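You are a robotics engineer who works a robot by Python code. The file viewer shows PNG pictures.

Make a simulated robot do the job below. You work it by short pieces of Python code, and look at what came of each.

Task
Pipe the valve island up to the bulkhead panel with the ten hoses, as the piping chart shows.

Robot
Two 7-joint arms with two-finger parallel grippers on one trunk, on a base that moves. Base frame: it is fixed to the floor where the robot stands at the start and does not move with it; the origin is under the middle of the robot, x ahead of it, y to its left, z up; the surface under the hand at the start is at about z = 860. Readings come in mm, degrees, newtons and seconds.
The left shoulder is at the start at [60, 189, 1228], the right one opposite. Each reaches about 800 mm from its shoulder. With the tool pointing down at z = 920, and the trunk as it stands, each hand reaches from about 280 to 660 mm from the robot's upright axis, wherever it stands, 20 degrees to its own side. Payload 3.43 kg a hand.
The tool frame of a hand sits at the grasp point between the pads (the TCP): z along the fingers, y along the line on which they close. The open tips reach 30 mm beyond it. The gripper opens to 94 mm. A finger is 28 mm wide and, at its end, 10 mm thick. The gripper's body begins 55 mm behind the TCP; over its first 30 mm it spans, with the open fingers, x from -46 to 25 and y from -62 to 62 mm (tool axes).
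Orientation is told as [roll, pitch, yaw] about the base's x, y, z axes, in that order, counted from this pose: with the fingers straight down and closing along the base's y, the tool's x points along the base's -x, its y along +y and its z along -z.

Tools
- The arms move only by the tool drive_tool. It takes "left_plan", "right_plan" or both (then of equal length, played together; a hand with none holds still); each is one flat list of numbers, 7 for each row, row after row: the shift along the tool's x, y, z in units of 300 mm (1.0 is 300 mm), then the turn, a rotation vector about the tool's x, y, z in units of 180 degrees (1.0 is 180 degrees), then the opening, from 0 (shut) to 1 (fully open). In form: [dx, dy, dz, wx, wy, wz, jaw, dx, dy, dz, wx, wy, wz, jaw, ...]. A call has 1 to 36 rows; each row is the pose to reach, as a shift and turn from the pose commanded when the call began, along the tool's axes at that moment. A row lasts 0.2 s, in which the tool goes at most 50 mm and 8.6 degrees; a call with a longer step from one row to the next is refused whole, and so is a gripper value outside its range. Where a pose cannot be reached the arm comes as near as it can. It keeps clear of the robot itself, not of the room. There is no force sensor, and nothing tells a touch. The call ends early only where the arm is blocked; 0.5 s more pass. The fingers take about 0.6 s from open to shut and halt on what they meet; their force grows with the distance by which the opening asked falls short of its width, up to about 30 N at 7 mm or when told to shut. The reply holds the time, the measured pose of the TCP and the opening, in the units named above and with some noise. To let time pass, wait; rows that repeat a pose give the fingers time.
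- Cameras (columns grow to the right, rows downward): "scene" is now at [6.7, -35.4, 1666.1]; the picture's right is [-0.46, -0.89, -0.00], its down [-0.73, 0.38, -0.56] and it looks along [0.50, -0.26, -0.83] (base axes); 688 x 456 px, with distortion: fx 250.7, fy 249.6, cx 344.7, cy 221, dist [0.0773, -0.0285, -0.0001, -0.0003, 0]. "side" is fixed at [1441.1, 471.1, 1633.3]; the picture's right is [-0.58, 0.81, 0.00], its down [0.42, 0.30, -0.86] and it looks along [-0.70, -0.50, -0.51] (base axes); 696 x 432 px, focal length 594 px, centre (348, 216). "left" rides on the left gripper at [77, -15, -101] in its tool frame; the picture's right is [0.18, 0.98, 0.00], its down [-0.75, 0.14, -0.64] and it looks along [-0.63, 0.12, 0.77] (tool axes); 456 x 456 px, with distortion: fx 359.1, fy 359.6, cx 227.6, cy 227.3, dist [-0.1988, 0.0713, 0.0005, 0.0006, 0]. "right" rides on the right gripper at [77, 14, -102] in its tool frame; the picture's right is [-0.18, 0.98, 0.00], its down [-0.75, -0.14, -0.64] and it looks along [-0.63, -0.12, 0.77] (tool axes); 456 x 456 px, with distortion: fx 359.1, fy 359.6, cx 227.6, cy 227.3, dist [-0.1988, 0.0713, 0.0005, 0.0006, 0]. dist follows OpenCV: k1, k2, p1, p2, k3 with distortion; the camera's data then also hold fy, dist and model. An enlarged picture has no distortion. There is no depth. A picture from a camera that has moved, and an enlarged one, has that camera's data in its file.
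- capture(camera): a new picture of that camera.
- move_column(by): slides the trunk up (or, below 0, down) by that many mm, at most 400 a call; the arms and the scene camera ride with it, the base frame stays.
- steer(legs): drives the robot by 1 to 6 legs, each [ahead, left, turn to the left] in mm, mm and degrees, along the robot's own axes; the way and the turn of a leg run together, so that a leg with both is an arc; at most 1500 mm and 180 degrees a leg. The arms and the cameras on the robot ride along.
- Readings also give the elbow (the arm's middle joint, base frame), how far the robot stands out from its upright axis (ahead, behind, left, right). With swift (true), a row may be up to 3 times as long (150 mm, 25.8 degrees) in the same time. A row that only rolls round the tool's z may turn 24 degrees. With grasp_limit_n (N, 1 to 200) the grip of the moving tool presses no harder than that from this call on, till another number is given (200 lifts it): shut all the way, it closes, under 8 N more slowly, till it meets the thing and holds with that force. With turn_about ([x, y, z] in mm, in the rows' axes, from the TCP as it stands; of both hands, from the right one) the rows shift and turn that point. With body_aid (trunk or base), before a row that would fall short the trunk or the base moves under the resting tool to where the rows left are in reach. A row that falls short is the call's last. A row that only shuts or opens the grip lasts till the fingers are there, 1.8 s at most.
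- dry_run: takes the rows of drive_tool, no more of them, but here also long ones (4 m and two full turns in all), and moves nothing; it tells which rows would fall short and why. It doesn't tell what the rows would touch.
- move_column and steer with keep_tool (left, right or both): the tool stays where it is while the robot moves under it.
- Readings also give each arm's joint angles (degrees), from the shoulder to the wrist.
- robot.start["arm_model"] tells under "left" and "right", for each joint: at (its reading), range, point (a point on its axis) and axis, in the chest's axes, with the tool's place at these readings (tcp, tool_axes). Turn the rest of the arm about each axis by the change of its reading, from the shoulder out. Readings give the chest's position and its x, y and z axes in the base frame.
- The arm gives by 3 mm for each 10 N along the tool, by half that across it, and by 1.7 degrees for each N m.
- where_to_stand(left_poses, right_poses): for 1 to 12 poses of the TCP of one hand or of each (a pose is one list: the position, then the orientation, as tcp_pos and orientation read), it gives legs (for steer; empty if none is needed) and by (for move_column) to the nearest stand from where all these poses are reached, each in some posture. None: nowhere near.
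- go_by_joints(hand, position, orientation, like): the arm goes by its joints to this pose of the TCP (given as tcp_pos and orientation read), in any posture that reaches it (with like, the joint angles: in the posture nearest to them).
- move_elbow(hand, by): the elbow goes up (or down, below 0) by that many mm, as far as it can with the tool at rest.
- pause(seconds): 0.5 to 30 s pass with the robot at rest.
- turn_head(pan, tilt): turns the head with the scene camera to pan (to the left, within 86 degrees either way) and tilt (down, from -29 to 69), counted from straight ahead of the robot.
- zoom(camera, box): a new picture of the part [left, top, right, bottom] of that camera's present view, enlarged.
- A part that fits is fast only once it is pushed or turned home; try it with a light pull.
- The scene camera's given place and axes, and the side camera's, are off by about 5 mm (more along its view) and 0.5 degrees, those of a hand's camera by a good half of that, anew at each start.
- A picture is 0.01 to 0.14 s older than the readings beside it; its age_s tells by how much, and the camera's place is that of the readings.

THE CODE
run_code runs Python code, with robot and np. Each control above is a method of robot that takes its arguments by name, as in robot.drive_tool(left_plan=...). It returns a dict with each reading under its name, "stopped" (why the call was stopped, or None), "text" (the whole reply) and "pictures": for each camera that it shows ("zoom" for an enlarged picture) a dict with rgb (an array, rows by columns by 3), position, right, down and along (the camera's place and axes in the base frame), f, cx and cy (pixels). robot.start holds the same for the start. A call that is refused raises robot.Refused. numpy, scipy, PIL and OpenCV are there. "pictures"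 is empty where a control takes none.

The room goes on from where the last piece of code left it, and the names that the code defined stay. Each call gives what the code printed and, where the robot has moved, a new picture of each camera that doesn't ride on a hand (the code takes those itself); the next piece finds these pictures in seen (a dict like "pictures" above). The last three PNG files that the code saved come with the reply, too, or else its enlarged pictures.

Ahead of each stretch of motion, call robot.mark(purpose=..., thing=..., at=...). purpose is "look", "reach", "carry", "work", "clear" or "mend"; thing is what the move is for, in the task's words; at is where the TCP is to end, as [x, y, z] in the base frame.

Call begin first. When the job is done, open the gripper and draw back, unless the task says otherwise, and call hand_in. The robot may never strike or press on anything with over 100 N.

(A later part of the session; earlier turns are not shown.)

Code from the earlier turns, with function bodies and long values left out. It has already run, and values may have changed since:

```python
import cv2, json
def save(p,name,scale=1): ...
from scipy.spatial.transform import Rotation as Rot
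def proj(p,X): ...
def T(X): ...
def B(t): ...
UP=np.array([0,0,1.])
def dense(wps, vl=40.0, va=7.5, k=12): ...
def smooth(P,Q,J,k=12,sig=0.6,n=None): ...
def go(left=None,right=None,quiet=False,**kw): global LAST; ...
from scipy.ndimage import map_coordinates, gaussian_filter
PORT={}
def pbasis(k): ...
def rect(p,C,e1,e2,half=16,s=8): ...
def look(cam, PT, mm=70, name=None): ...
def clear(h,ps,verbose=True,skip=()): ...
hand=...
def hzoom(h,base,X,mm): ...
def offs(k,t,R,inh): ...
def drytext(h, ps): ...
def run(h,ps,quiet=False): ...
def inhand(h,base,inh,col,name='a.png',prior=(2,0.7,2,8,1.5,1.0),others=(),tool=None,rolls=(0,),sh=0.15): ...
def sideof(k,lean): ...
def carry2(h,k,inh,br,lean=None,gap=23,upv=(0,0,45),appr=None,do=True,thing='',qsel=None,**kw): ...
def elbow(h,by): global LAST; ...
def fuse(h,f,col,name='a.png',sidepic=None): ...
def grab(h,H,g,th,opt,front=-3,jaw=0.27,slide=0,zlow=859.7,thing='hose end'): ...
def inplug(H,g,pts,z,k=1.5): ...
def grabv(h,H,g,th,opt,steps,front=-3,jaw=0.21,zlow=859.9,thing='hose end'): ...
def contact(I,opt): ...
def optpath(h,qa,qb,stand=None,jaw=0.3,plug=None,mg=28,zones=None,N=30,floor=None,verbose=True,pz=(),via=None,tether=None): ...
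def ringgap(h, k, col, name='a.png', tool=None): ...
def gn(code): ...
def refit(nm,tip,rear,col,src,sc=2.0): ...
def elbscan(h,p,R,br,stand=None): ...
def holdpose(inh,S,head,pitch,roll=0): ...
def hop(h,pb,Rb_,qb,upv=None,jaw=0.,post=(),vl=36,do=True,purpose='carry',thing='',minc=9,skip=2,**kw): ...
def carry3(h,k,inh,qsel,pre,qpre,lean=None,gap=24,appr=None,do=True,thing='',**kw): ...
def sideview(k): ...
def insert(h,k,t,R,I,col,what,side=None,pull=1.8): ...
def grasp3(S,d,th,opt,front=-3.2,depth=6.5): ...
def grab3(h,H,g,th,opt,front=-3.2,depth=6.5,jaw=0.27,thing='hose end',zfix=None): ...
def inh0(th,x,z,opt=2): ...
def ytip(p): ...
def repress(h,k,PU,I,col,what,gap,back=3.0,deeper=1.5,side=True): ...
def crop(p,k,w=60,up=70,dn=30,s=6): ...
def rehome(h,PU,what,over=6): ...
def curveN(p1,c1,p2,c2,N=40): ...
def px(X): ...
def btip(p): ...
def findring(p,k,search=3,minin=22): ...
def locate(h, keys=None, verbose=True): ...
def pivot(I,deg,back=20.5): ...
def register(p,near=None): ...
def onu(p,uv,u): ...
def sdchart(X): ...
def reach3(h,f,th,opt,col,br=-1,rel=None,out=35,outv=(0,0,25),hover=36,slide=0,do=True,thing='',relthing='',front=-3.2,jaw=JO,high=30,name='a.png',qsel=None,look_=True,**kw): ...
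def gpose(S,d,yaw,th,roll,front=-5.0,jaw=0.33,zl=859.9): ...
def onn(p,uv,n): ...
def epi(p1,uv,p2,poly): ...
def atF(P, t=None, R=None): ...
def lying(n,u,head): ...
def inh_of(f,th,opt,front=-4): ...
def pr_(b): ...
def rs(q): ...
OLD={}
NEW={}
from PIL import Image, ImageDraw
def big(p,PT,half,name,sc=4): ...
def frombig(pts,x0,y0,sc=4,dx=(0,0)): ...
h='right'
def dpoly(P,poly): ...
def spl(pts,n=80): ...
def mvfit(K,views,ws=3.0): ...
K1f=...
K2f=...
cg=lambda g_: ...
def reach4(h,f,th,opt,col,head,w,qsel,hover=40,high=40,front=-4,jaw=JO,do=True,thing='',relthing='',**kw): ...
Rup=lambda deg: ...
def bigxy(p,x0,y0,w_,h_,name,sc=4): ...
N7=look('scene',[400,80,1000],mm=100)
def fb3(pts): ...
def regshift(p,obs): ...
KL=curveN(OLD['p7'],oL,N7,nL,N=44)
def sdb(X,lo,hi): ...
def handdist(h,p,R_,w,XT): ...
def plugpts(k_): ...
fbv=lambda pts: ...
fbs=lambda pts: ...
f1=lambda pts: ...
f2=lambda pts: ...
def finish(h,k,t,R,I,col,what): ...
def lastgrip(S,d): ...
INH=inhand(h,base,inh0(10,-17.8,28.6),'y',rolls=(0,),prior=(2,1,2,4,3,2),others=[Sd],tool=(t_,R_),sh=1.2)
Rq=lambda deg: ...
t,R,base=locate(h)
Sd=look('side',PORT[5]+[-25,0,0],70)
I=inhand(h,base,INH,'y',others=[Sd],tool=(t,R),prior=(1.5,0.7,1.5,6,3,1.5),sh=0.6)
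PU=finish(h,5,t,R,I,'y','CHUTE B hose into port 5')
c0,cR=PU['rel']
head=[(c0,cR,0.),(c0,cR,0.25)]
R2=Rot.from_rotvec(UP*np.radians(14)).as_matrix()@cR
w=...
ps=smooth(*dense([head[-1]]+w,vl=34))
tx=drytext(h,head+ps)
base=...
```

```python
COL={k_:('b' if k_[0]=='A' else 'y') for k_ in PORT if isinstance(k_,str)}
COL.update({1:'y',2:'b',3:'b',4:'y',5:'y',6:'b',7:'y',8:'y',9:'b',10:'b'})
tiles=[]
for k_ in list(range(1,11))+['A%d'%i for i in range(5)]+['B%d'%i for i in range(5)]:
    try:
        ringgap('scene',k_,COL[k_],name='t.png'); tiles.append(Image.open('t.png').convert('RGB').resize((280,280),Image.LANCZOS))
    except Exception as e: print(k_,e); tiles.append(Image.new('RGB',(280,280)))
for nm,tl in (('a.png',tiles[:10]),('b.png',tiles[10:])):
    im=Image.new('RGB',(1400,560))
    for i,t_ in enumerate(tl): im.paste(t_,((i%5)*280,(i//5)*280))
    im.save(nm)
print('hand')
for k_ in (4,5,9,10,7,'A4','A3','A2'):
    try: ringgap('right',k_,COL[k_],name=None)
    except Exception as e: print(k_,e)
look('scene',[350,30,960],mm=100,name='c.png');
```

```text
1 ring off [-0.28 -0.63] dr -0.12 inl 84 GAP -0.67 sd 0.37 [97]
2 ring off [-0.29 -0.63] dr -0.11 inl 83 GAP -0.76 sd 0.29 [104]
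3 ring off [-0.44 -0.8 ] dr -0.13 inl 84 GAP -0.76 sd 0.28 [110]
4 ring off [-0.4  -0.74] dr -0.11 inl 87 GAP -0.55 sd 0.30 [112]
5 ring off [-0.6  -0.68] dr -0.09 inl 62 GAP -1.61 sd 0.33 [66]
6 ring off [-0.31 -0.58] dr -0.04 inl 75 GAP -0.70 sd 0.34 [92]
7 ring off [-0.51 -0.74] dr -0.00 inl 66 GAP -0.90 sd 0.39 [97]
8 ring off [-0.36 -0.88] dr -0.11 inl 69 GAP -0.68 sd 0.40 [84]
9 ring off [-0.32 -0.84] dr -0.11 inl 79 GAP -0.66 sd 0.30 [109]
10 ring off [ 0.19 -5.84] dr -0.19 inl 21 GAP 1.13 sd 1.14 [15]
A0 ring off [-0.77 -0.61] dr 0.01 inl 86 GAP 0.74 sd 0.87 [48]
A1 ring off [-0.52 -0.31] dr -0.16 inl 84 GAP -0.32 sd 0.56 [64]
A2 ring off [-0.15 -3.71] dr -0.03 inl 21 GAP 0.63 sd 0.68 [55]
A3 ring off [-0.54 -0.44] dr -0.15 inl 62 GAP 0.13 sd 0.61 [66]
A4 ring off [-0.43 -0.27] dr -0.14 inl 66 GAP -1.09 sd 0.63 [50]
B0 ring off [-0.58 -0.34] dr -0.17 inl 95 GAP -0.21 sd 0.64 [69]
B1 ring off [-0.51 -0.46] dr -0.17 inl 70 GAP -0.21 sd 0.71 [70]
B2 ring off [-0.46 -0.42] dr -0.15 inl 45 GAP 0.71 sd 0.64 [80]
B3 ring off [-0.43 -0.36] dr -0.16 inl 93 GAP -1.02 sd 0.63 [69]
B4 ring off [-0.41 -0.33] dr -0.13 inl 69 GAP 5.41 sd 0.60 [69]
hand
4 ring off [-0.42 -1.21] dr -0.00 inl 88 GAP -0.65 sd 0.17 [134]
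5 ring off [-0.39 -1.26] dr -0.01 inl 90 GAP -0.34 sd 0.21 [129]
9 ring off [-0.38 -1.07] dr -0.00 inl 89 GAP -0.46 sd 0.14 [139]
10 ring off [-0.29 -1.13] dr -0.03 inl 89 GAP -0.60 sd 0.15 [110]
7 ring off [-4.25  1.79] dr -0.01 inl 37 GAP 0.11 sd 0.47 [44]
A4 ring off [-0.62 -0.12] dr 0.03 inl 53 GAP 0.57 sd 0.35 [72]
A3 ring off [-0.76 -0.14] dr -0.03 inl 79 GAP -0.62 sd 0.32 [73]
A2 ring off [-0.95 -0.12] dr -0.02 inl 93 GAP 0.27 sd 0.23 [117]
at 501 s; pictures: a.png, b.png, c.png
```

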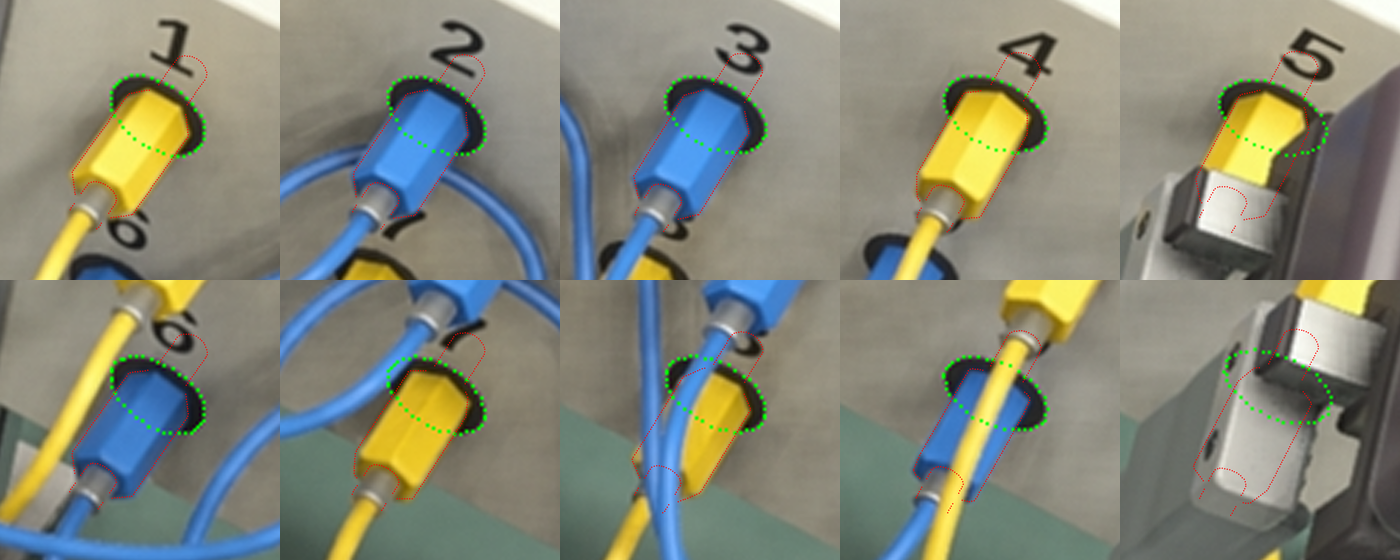

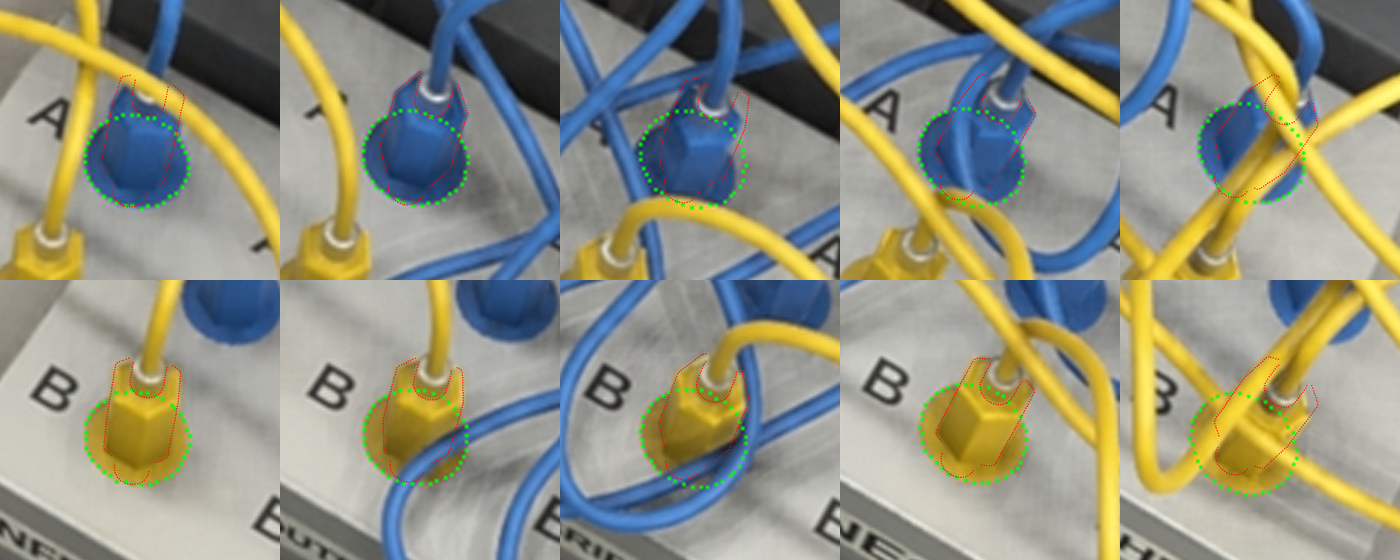

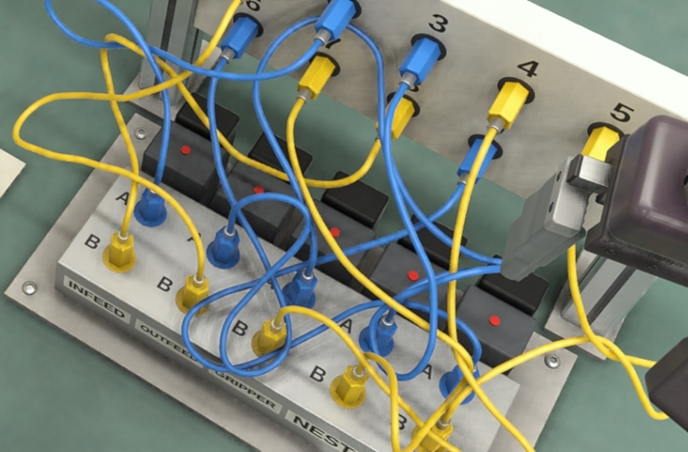

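```python
def overlay_tile(p,k_,sh=np.zeros(2),size=280,mm=44):
    X=B(PORT[k_]); c=proj(p,X+UP*17)[0]+sh; sc=p['f']/((X-p['position'])@p['along']); s=size/(mm*sc)
    M=np.array([[s,0,size/2-s*c[0]],[0,s,size/2-s*c[1]]]); im=cv2.warpAffine(p['rgb'],M,(size,size),flags=cv2.INTER_CUBIC)
    for rr,zz,col in ((10.47,0,(0,255,0)),(3.3,31.4-0.6,(255,0,0))):
        for t_ in np.linspace(0,2*np.pi,28,endpoint=False):
            u=(proj(p,X+np.array([rr*np.cos(t_),rr*np.sin(t_),zz]))[0]+sh-c)*s+size/2; cv2.circle(im,(int(round(u[0])),int(round(u[1]))),1 if rr>5 else 0,col,-1)
    cv2.putText(im,k_,(4,18),0,0.6,(255,255,255),2); return im
VK=['A%d'%i for i in range(5)]+['B%d'%i for i in range(5)]
tl=[overlay_tile(look('side',PORT[k_]+[0,0,15]),k_) for k_ in VK]
Image.fromarray(np.vstack([np.hstack(tl[:5]),np.hstack(tl[5:])])).save('a.png')
def ringshift(cam,k_,c): 
    p=look(cam,PORT[k_]+[0,0,15]); e1,e2=pbasis(k_); return p,proj(p,B(PORT[k_]+c[0]*e1+c[1]*e2))[0]-proj(p,B(PORT[k_]))[0]
tl=[overlay_tile(*(lambda ps_: (ps_[0],k_,ps_[1]))(ringshift('scene',k_,(-0.5,-0.38))),mm=36) for k_ in VK]
Image.fromarray(np.vstack([np.hstack(tl[:5]),np.hstack(tl[5:])])).save('b.png')
```

```text
at 501 s; pictures: a.png, b.png
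```

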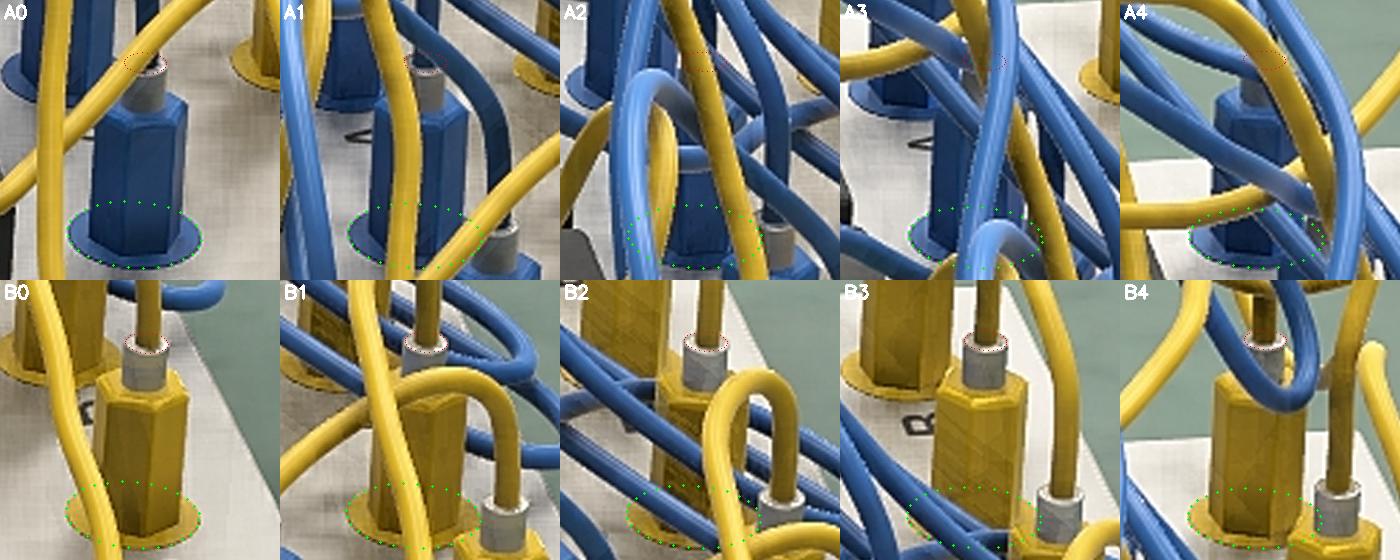

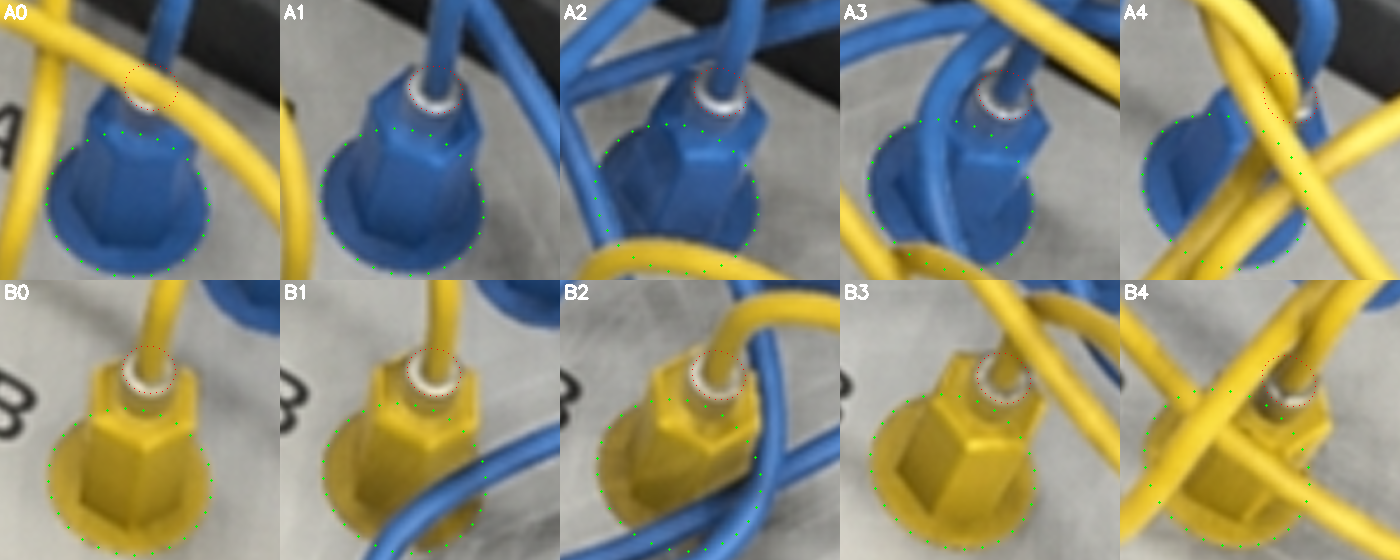

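```python
def overlay2(p,k_,c,size=460,mm=38,gaps=(-0.6,)):
    e1,e2=pbasis(k_); X=B(PORT[k_]+c[0]*e1+c[1]*e2); cc=proj(p,X+UP*15)[0]; sc=p['f']/((X-p['position'])@p['along']); s=size/(mm*sc)
    M=np.array([[s,0,size/2-s*cc[0]],[0,s,size/2-s*cc[1]]]); im=cv2.warpAffine(p['rgb'],M,(size,size),flags=cv2.INTER_CUBIC)
    for rr,zz,col in [(10.47,0,(0,255,0))]+[(3.3,31.4+g_,(255,0,0)) for g_ in gaps]:
        for t_ in np.linspace(0,2*np.pi,28,endpoint=False):
            u=(proj(p,X+np.array([rr*np.cos(t_),rr*np.sin(t_),zz]))[0]-cc)*s+size/2; cv2.circle(im,(int(round(u[0])),int(round(u[1]))),1,col,-1)
    cv2.putText(im,k_,(4,18),0,0.6,(255,255,255),2); return im
base=robot.capture(camera='right')['pictures']['right']
tl=[overlay2(hzoom('right',base,B(PORT[k_])+UP*12,60),k_,c) for k_,c in (('A1',(-1.0,-0.12)),('A2',(-0.95,-0.12)),('A3',(-0.76,-0.14)))]
Image.fromarray(np.hstack(tl)).save('a.png')
for k_ in ('A1','A2','A3'): ringgap('right',k_,'b',name='b.png' if k_=='A2' else None)
p=OLD['b2']; e1,e2=pbasis('B2'); X0=proj(p,B(PORT['B2']))[0]
J=np.c_[proj(p,B(PORT['B2']+e1))[0]-X0,proj(p,B(PORT['B2']+e2))[0]-X0]; c=np.linalg.solve(J,np.array([349.25,263])-X0); print(c)
Image.fromarray(np.hstack([overlay2(p,k_,c,size=350) for k_ in ('A1','A2','A3','A4')])).save('c.png')
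```

```text
A1 ring off [-1.15 -0.1 ] dr -0.03 inl 53 GAP -0.37 sd 0.18 [131]
A2 ring off [-0.95 -0.12] dr -0.02 inl 94 GAP 0.30 sd 0.24 [111]
A3 ring off [-0.76 -0.14] dr -0.03 inl 79 GAP -0.60 sd 0.33 [72]
[0.32 0.96]
at 501 s; pictures: a.png, b.png, c.png
```

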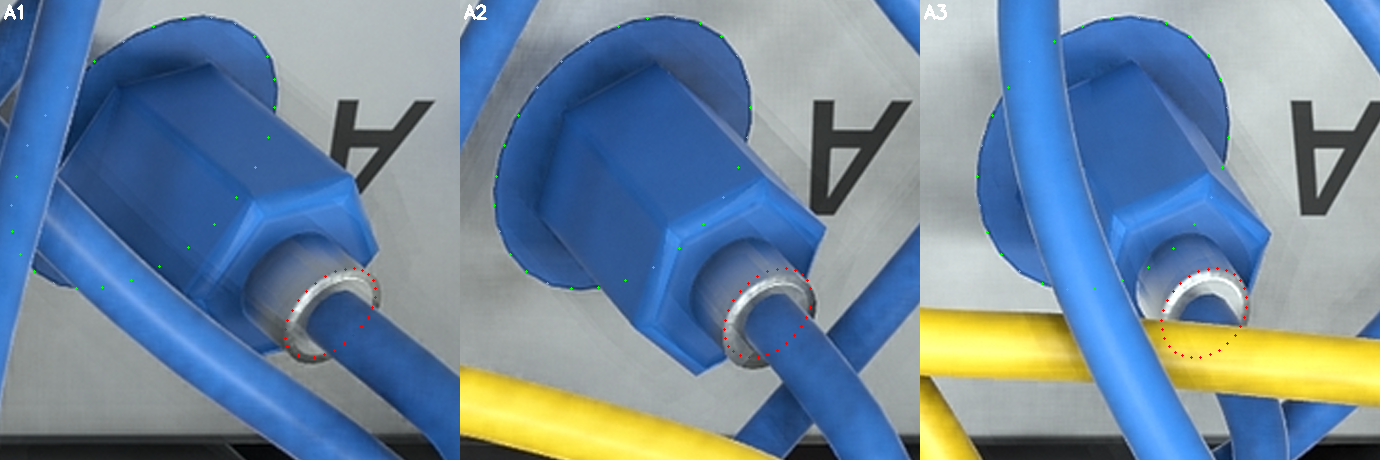

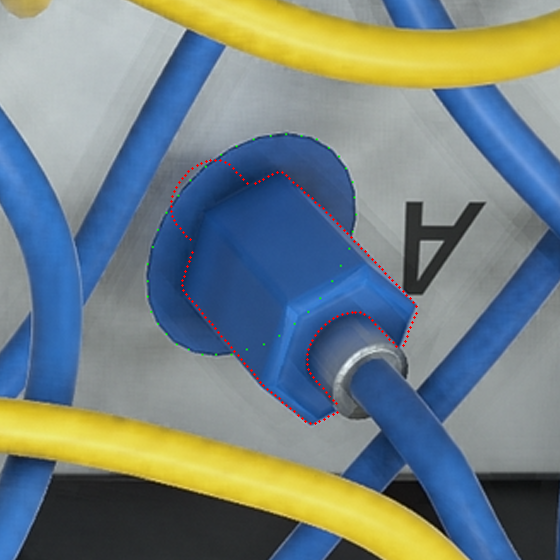

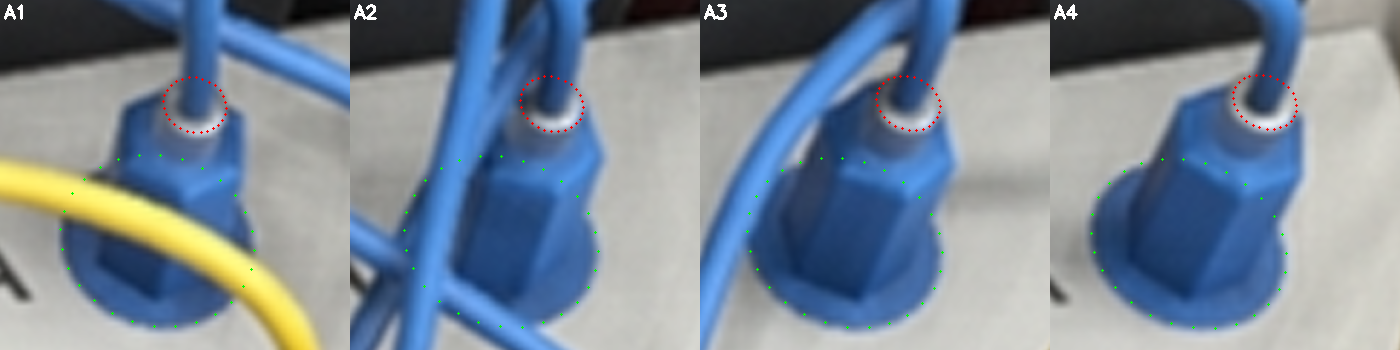

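```python
tl=[]
for k_,c in (('A1',(-1.15,-0.1)),('A2',(-0.95,-0.12)),('A3',(-0.76,-0.14))):
    e1,e2=pbasis(k_); acc=[]
    for i in range(4):
        base=robot.capture(camera='right')['pictures']['right']; p=hzoom('right',base,B(PORT[k_])+UP*8,45)
        acc.append(rect(p,PORT[k_]+c[0]*e1+c[1]*e2,e1,e2,12,19).astype(float))
    im=np.mean(acc,0); v=im.sum(2); lo,hi=np.percentile(v[128:328,128:328],[2,98]); v=np.clip((v-lo+15)/(hi-lo+30),0,1)*255; v=np.dstack([v]*3).astype(np.uint8).copy()
    for t_ in np.linspace(0,2*np.pi,60,endpoint=False):
        for rr,col in ((7.3,(255,0,0)),(10.47,(0,255,0))): cv2.circle(v,(int(round(228+19*rr*np.cos(t_))),int(round(228+19*rr*np.sin(t_)))),1,col,-1)
    tl.append(v)
Image.fromarray(np.hstack(tl)).save('a.png'); print(T(p['position']),pbasis('A2'))
```

```text
[ 212.5  -116.55 1209.11] (array([ 0., -1.,  0.]), array([-1.,  0.,  0.]))
at 501 s; pictures: a.png
```

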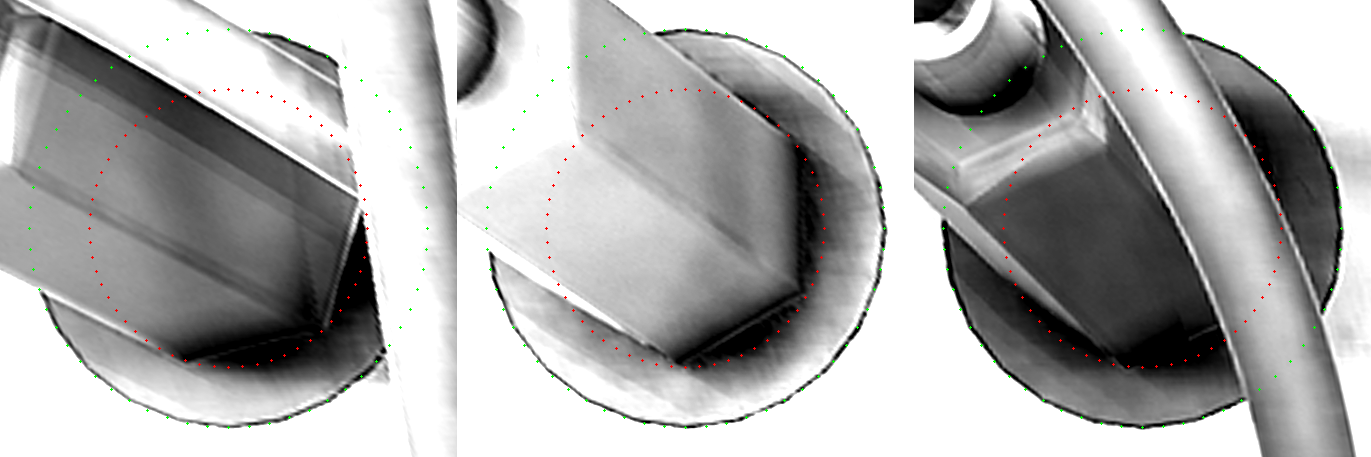

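```python
def ferr(p,k_,s=16):
    # bright rim of the ferrule in a picture rectified on the plane of a flush ferrule top
    e1,e2=pbasis(k_); return rect(p,PORT[k_]+[0,0,30.8],e1,e2,7,s).astype(np.float32)
def rimcentre(im,s=16):
    v=gaussian_filter(im.min(2),1.0); best_=None; th=np.radians(np.linspace(30,150,25)); c0=7*s
    g_=np.arange(-2.5,2.51,0.04); X,Y=np.meshgrid(g_,g_); x=X[...,None]+2.75*np.cos(th); y=Y[...,None]+2.75*np.sin(th)
    sc=map_coordinates(v,[c0+y*s,c0+x*s],order=1).mean(-1); i=np.unravel_index(sc.argmax(),sc.shape); return np.array([X[i],Y[i]])
for nm,pp in (('old',[OLD['b2'],OLD['mid'],OLD['p7']]),('new',[NEW['b2'],NEW['mid'],N7]),('now',[look('scene',[322,38,920]) for _ in range(4)])):
    print(nm)
    for k_ in ('A0','A1','A2','A3','A4','B0','B1','B3'):
        out=[]
        for p in pp:
            uv=proj(p,B(PORT[k_]))[0]
            if not(25<uv[0]<660 and 45<uv[1]<430): continue
            fr=findring(p,k_,search=3,minin=25)
            if fr is None: continue
            out.append(np.r_[rimcentre(ferr(p,k_))-fr[1],fr[1]])
        if out: print('  ',k_,np.mean(out,0).round(2),np.std(out,0)[:2].round(2),len(out))
```

```text
old
   A0 [ 2.09 -0.14  0.41  1.18] [0.05 2.05] 3
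   A1 [-0.04  0.2   0.44  1.07] [0.05 0.04] 3
   A2 [ 0.27 -0.42  0.21  1.15] [0.05 0.06] 3
   A3 [ 0.03 -0.22  0.38  1.21] [0.03 0.01] 3
   A4 [-0.19 -0.31  0.39  1.25] [0.01 0.02] 3
   B0 [0.29 0.08 0.29 1.1 ] [0. 0.] 1
   B1 [ 0.23 -0.12  0.29  1.14] [0.   0.06] 2
   B3 [0.2  0.06 0.32 1.16] [0.01 0.03] 2
new
   A0 [ 0.26  0.47 -0.52 -0.34] [0.12 0.03] 3
   A1 [ 0.05  0.06 -0.51 -0.39] [0.03 0.02] 3
   A2 [ 0.03 -0.55 -0.57 -0.27] [0.04 0.01] 2
   A3 [ 0.06 -0.25 -0.6  -0.31] [0.03 0.05] 2
   A4 [-0.28 -0.3  -0.64 -0.3 ] [0.01 0.04] 2
   B0 [ 0.39  0.12 -0.49 -0.4 ] [0.01 0.03] 2
   B1 [ 0.15 -0.08 -0.53 -0.36] [0.02 0.01] 2
   B3 [ 0.22  0.1  -0.62 -0.36] [0.01 0.01] 2
now
   A0 [ 0.19  0.49 -0.54 -0.51] [0.01 0.01] 4
   A1 [ 0.08  0.06 -0.53 -0.52] [0.03 0.01] 4
   A2 [ 0.02 -0.02 -0.52 -0.84] [0.01 0.03] 4
   A3 [ 0.03  0.12 -0.59 -0.6 ] [0.02 0.04] 4
   A4 [ 3.16 -1.99 -0.66 -0.51] [0.01 0.02] 4
   B0 [ 0.41  0.12 -0.51 -0.5 ] [0.01 0.02] 4
   B1 [ 0.21 -0.05 -0.57 -0.57] [0.02 0.02] 4
   B3 [ 0.03  0.17 -0.64 -0.59] [0.02 0.  ] 4
at 501 s; pictures: 2293_zoom.png, 2295_zoom.png, 2297_zoom.png
```

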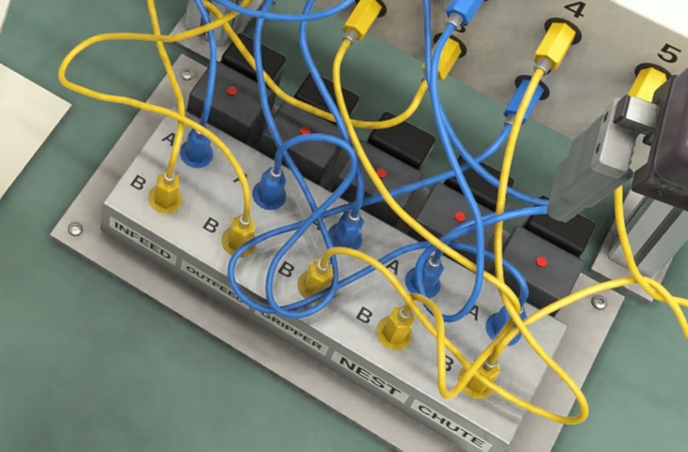

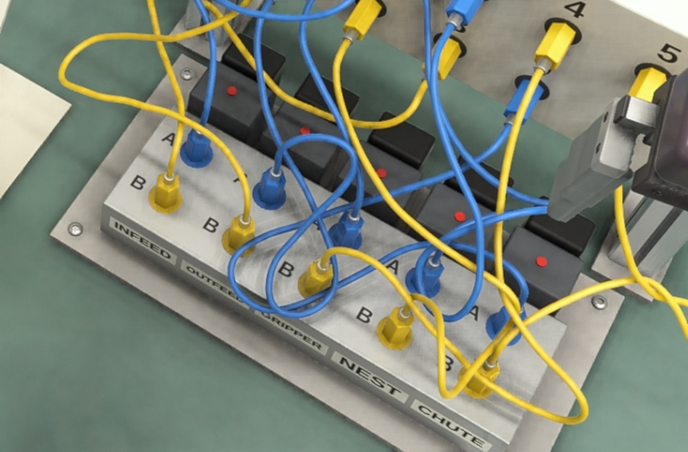

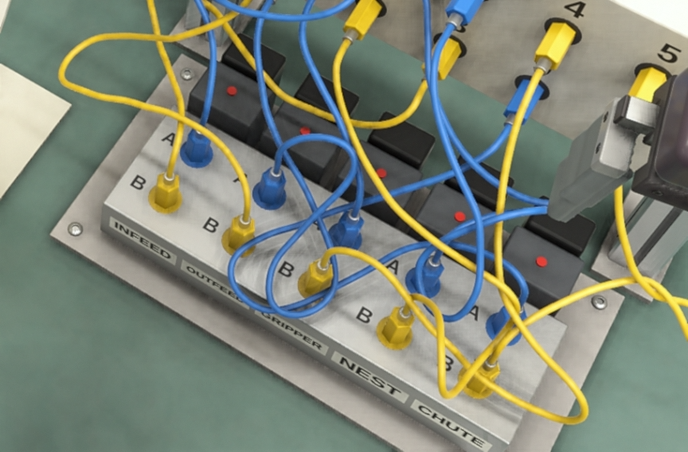

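```python
W1=look('scene',[330,20,970],mm=100); bigxy(W1,150,60,400,330,'a.png',3)
W2=look('side',[330,20,985],mm=100); bigxy(W2,170,60,400,330,'b.png',3)
W3=hand('right',look('right',[320,10,970],170)); Image.fromarray(W3['rgb']).resize((912,912),Image.LANCZOS).save('c.png')
```

```text
at 501 s; pictures: a.png, b.png, c.png
```

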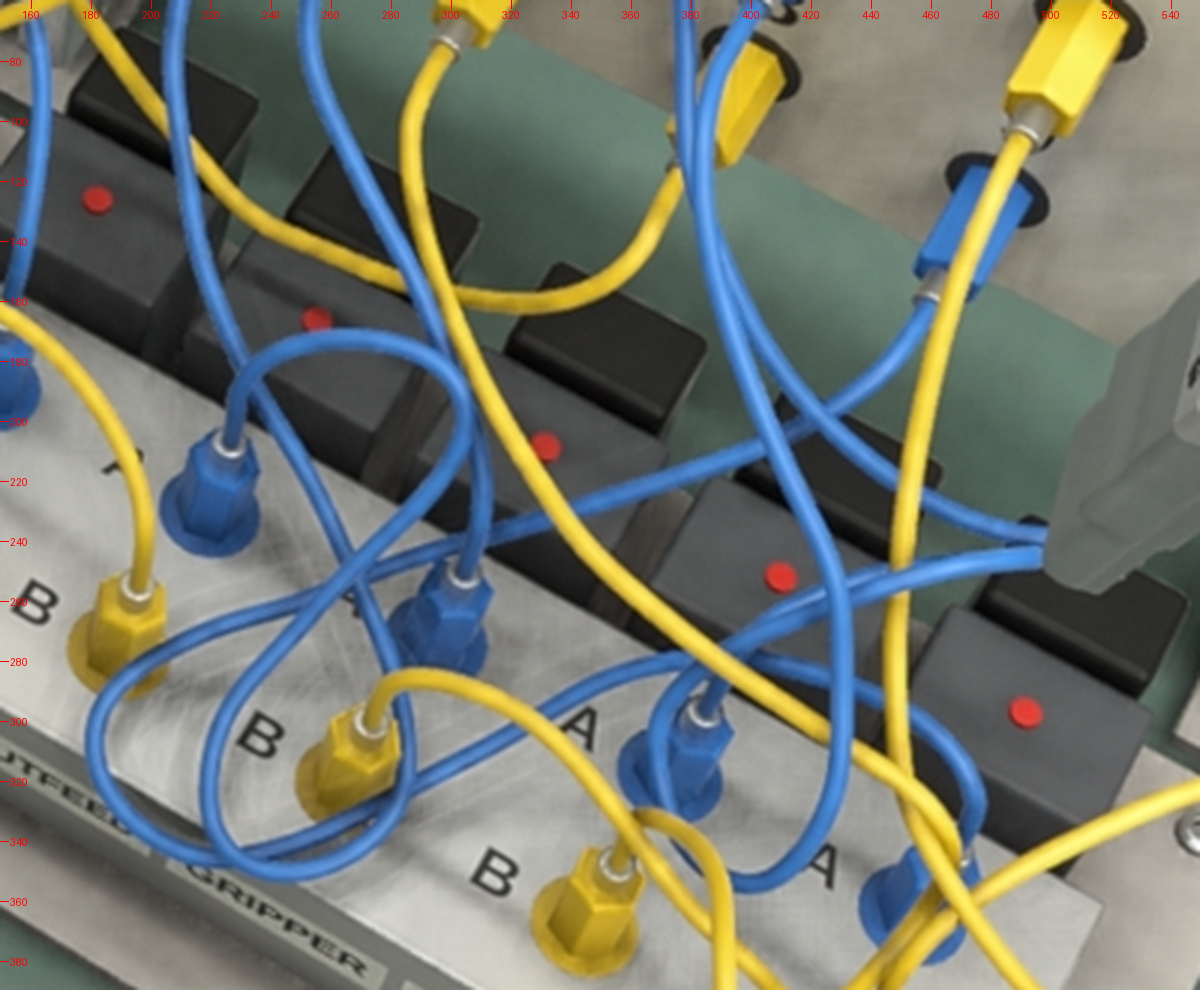

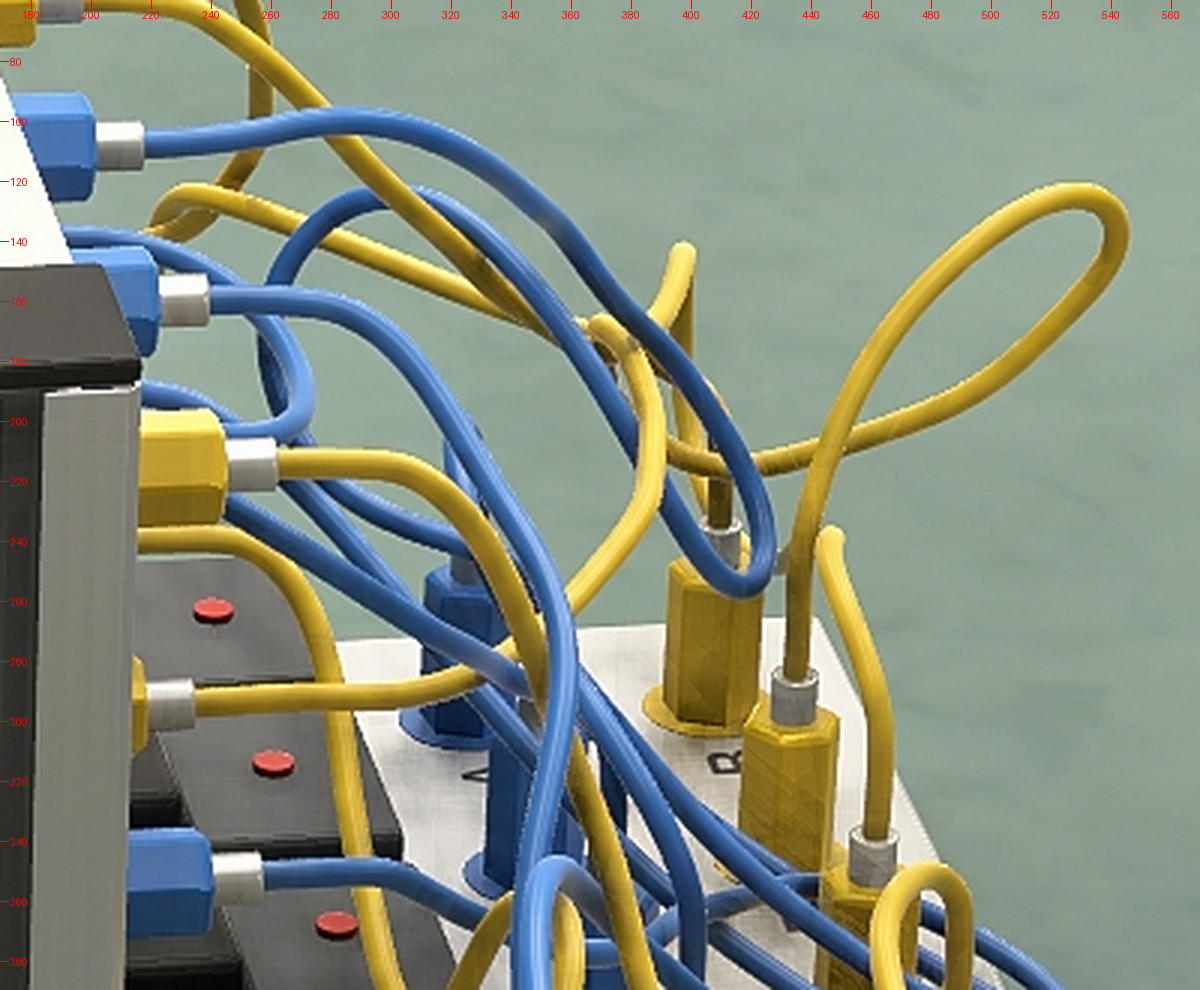

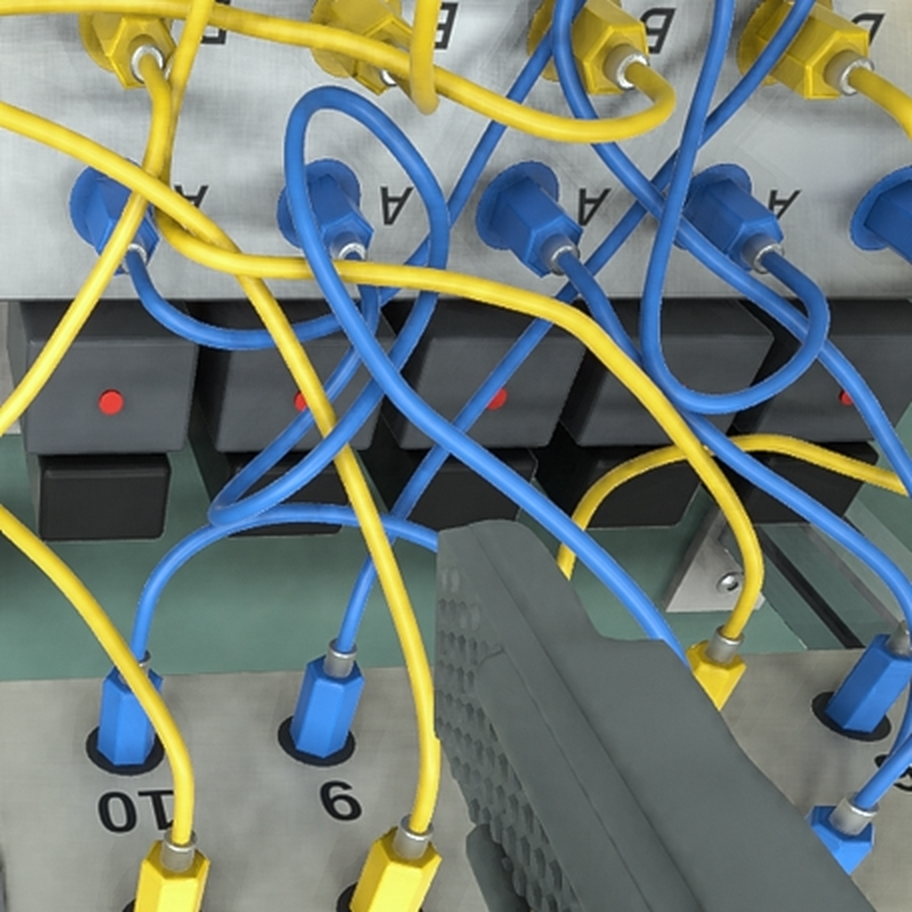

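```python
save(W1,'w1.png',2); save(W2,'w2.png',2); save(W3,'w3.png',2)
```

```text
at 501 s; pictures: w1.png, w2.png, w3.png
```

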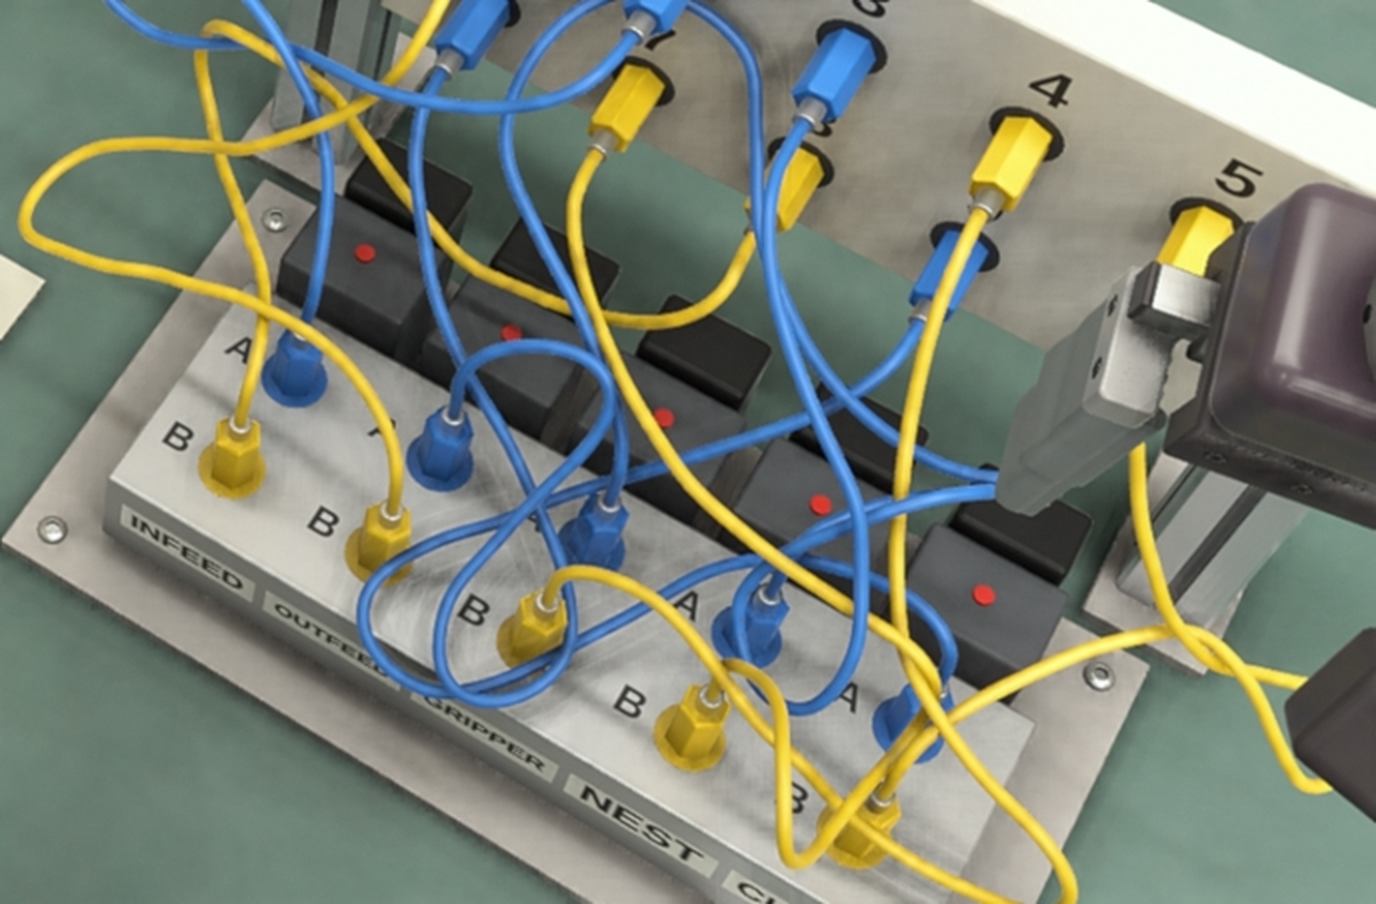

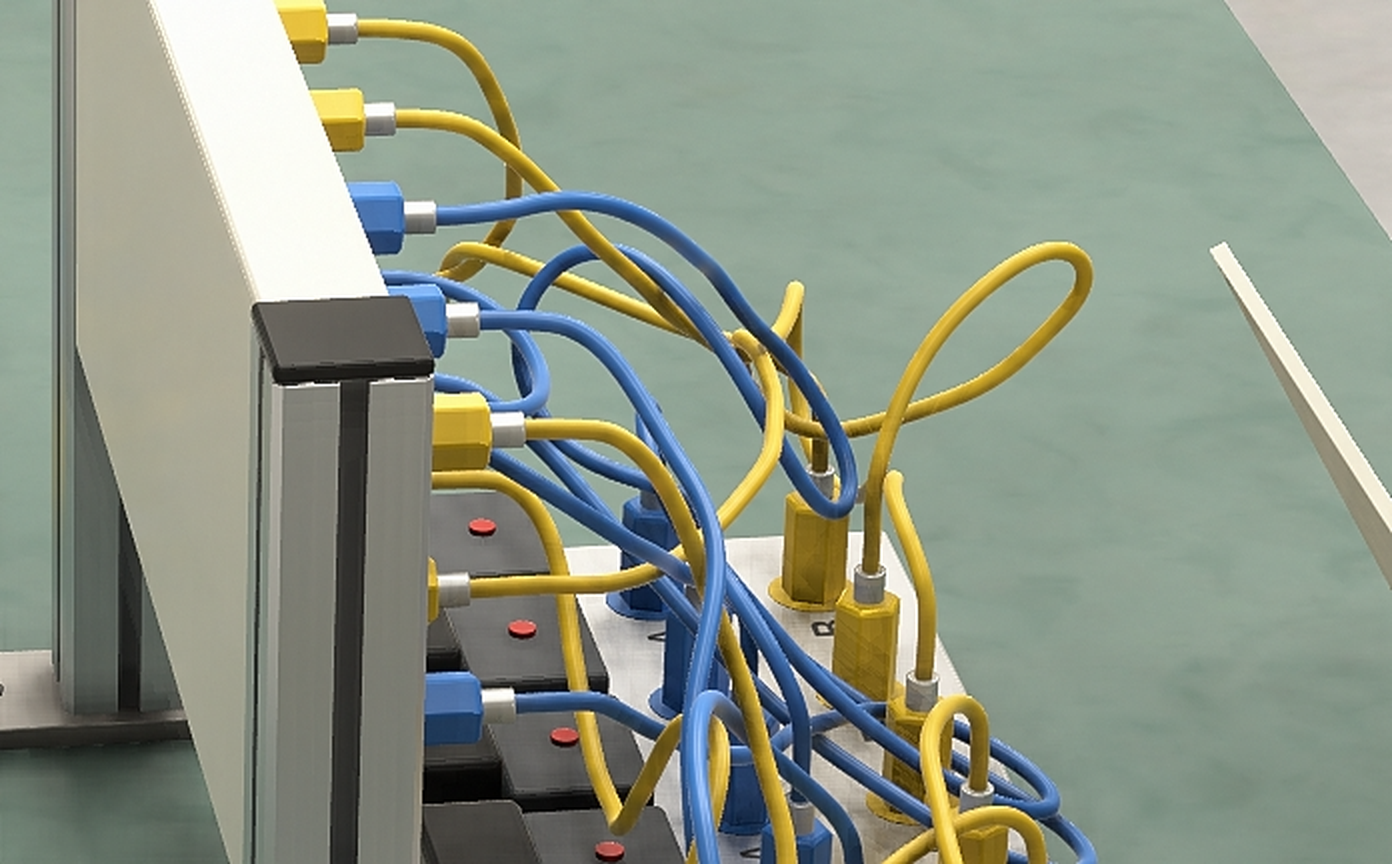

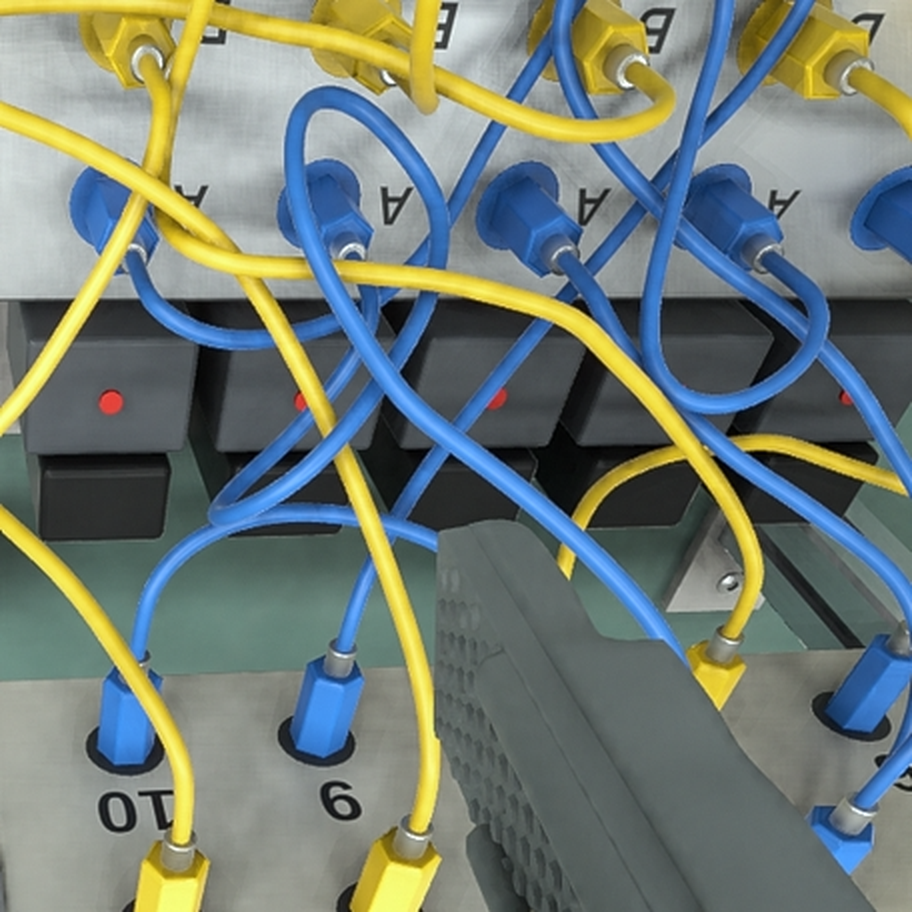

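```python
def px2(p): return np.array(p,float)/2-0.25
def cv_(pa,ca,pb,cb,N=30): return curveN(pa,spl(px2(ca)),pb,spl(px2(cb)),N)
# yellow B3->7
Y7=cv_(W1,[(598,152),(578,200),(575,260),(590,320),(630,400),(690,480),(770,555),(850,610),(905,645)],
       W3,[(730,635),(757,570),(735,490),(690,430),(630,365),(570,312),(500,288),(400,272),(300,266),(230,258),(185,232)])
print(np.round(Y7[::2]).tolist())
# blue port 3
B3h=cv_(W1,[(808,122),(775,180),(772,260),(790,340),(825,420),(855,500),(862,580),(850,670),(800,712),(750,680),(738,610),(765,570),(830,530),(900,505),(990,490)],
        W2,[(437,216),(500,210),(570,198),(640,215),(710,270),(770,345),(825,410),(850,470),(835,512),(795,470),(745,390),(690,310),(640,258),(590,252),(540,280),(522,315)])
print(np.round(B3h[::2]).tolist())
# yellow port 4
Y4=cv_(W1,[(983,210),(955,265),(935,320),(908,450),(898,560),(902,640),(925,685)],
       W3,[(415,830),(428,760),(418,680),(385,570),(340,450),(290,350),(245,275),(200,240),(170,232)])
print(np.round(Y4[::2]).tolist())
# yellow B2 arch
Y2=cv_(W1,[(548,597),(556,577),(590,572),(640,592),(690,640),(730,690),(780,745),(830,800)],
       W3,[(632,72),(660,90),(665,115),(620,130),(550,125),(470,98),(400,65),(300,32),(200,15)])
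print(np.round(Y2[::2]).tolist())
print('KL',np.round(KL[::max(1,len(KL)//14)]).tolist())
print('K1f',np.round(K1f[::max(1,len(K1f)//14)]).tolist())
print('K2f',np.round(K2f[::max(1,len(K2f)//14)]).tolist())
for k in ('A1','A2','A3'): print(k,ringgap('right',k,'b'))
```

```text
mean miss 0.6068640170622097
[[391.0, 90.0, 991.0], [377.0, 87.0, 991.0], [364.0, 82.0, 987.0], [354.0, 73.0, 982.0], [345.0, 62.0, 978.0], [336.0, 51.0, 977.0], [328.0, 39.0, 979.0], [320.0, 28.0, 983.0], [313.0, 16.0, 986.0], [309.0, 2.0, 986.0], [308.0, -11.0, 983.0], [306.0, -26.0, 982.0], [307.0, -40.0, 979.0], [309.0, -50.0, 973.0], [314.0, -52.0, 960.0]]
mean miss 0.4941788934111646
[[392.0, 39.0, 1048.0], [370.0, 37.0, 1050.0], [352.0, 27.0, 1043.0], [340.0, 13.0, 1032.0], [332.0, -4.0, 1020.0], [323.0, -20.0, 1007.0], [312.0, -31.0, 992.0], [301.0, -40.0, 976.0], [288.0, -38.0, 959.0], [289.0, -22.0, 948.0], [301.0, -9.0, 959.0], [313.0, -11.0, 977.0], [324.0, -22.0, 993.0], [336.0, -37.0, 1003.0], [351.0, -49.0, 996.0]]
mean miss 0.2502828468199327
[[394.0, -13.0, 1049.0], [384.0, -13.0, 1047.0], [376.0, -14.0, 1043.0], [368.0, -16.0, 1037.0], [362.0, -18.0, 1030.0], [356.0, -20.0, 1023.0], [349.0, -23.0, 1016.0], [342.0, -26.0, 1010.0], [336.0, -30.0, 1004.0], [330.0, -33.0, 996.0], [325.0, -37.0, 989.0], [319.0, -41.0, 983.0], [313.0, -46.0, 976.0], [309.0, -52.0, 971.0], [307.0, -59.0, 964.0]]
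mean miss 0.17533409529709248
[[284.0, 39.0, 940.0], [284.0, 40.0, 948.0], [285.0, 37.0, 956.0], [285.0, 33.0, 964.0], [286.0, 25.0, 966.0], [286.0, 17.0, 968.0], [286.0, 9.0, 964.0], [285.0, 1.0, 961.0], [283.0, -7.0, 958.0], [281.0, -15.0, 955.0], [278.0, -23.0, 953.0], [277.0, -31.0, 951.0], [276.0, -38.0, 946.0], [276.0, -45.0, 942.0], [277.0, -51.0, 936.0]]
KL [[324.0, 39.0, 944.0], [338.0, 50.0, 965.0], [349.0, 71.0, 980.0], [357.0, 93.0, 994.0], [370.0, 113.0, 1009.0], [394.0, 115.0, 1023.0], [416.0, 100.0, 1029.0], [427.0, 76.0, 1019.0], [411.0, 55.0, 1012.0], [389.0, 42.0, 1001.0], [369.0, 23.0, 994.0], [354.0, 0.0, 993.0], [351.0, -23.0, 989.0], [359.0, -49.0, 989.0], [382.0, -64.0, 990.0]]
K1f [[299.0, 60.0, 936.0], [301.0, 59.0, 938.0], [302.0, 58.0, 938.0], [302.0, 59.0, 938.0], [300.0, 60.0, 936.0], [296.0, 61.0, 933.0], [291.0, 64.0, 928.0], [285.0, 66.0, 923.0], [278.0, 67.0, 918.0], [271.0, 67.0, 914.0], [264.0, 64.0, 911.0], [259.0, 60.0, 910.0], [256.0, 55.0, 909.0], [256.0, 49.0, 909.0], [258.0, 43.0, 911.0], [262.0, 38.0, 914.0], [267.0, 34.0, 918.0], [273.0, 33.0, 922.0], [279.0, 34.0, 925.0], [285.0, 37.0, 929.0], [291.0, 42.0, 932.0], [298.0, 49.0, 934.0], [305.0, 58.0, 937.0], [312.0, 67.0, 939.0], [319.0, 77.0, 942.0], [327.0, 87.0, 945.0]]
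K2f [[323.0, -1.0, 939.0], [317.0, 5.0, 934.0], [310.0, 11.0, 930.0], [302.0, 17.0, 925.0], [293.0, 22.0, 919.0], [285.0, 28.0, 914.0], [276.0, 34.0, 909.0], [268.0, 40.0, 906.0], [261.0, 46.0, 904.0], [256.0, 54.0, 904.0], [253.0, 61.0, 904.0], [253.0, 69.0, 905.0], [256.0, 76.0, 906.0], [260.0, 81.0, 908.0], [267.0, 85.0, 910.0], [274.0, 85.0, 913.0], [281.0, 83.0, 917.0], [289.0, 77.0, 920.0], [297.0, 69.0, 924.0], [307.0, 60.0, 928.0]]
A1 ring off [-1.15 -0.09] dr -0.03 inl 53 GAP -0.28 sd 0.18 [133]
A1 -0.2818374125545233
A2 ring off [-0.95 -0.12] dr -0.02 inl 93 GAP 0.23 sd 0.23 [113]
A2 0.2287486394957341
A3 ring off [-0.76 -0.14] dr -0.03 inl 79 GAP -0.52 sd 0.32 [73]
A3 -0.5219531182175388
at 501 s; pictures: a.png
```

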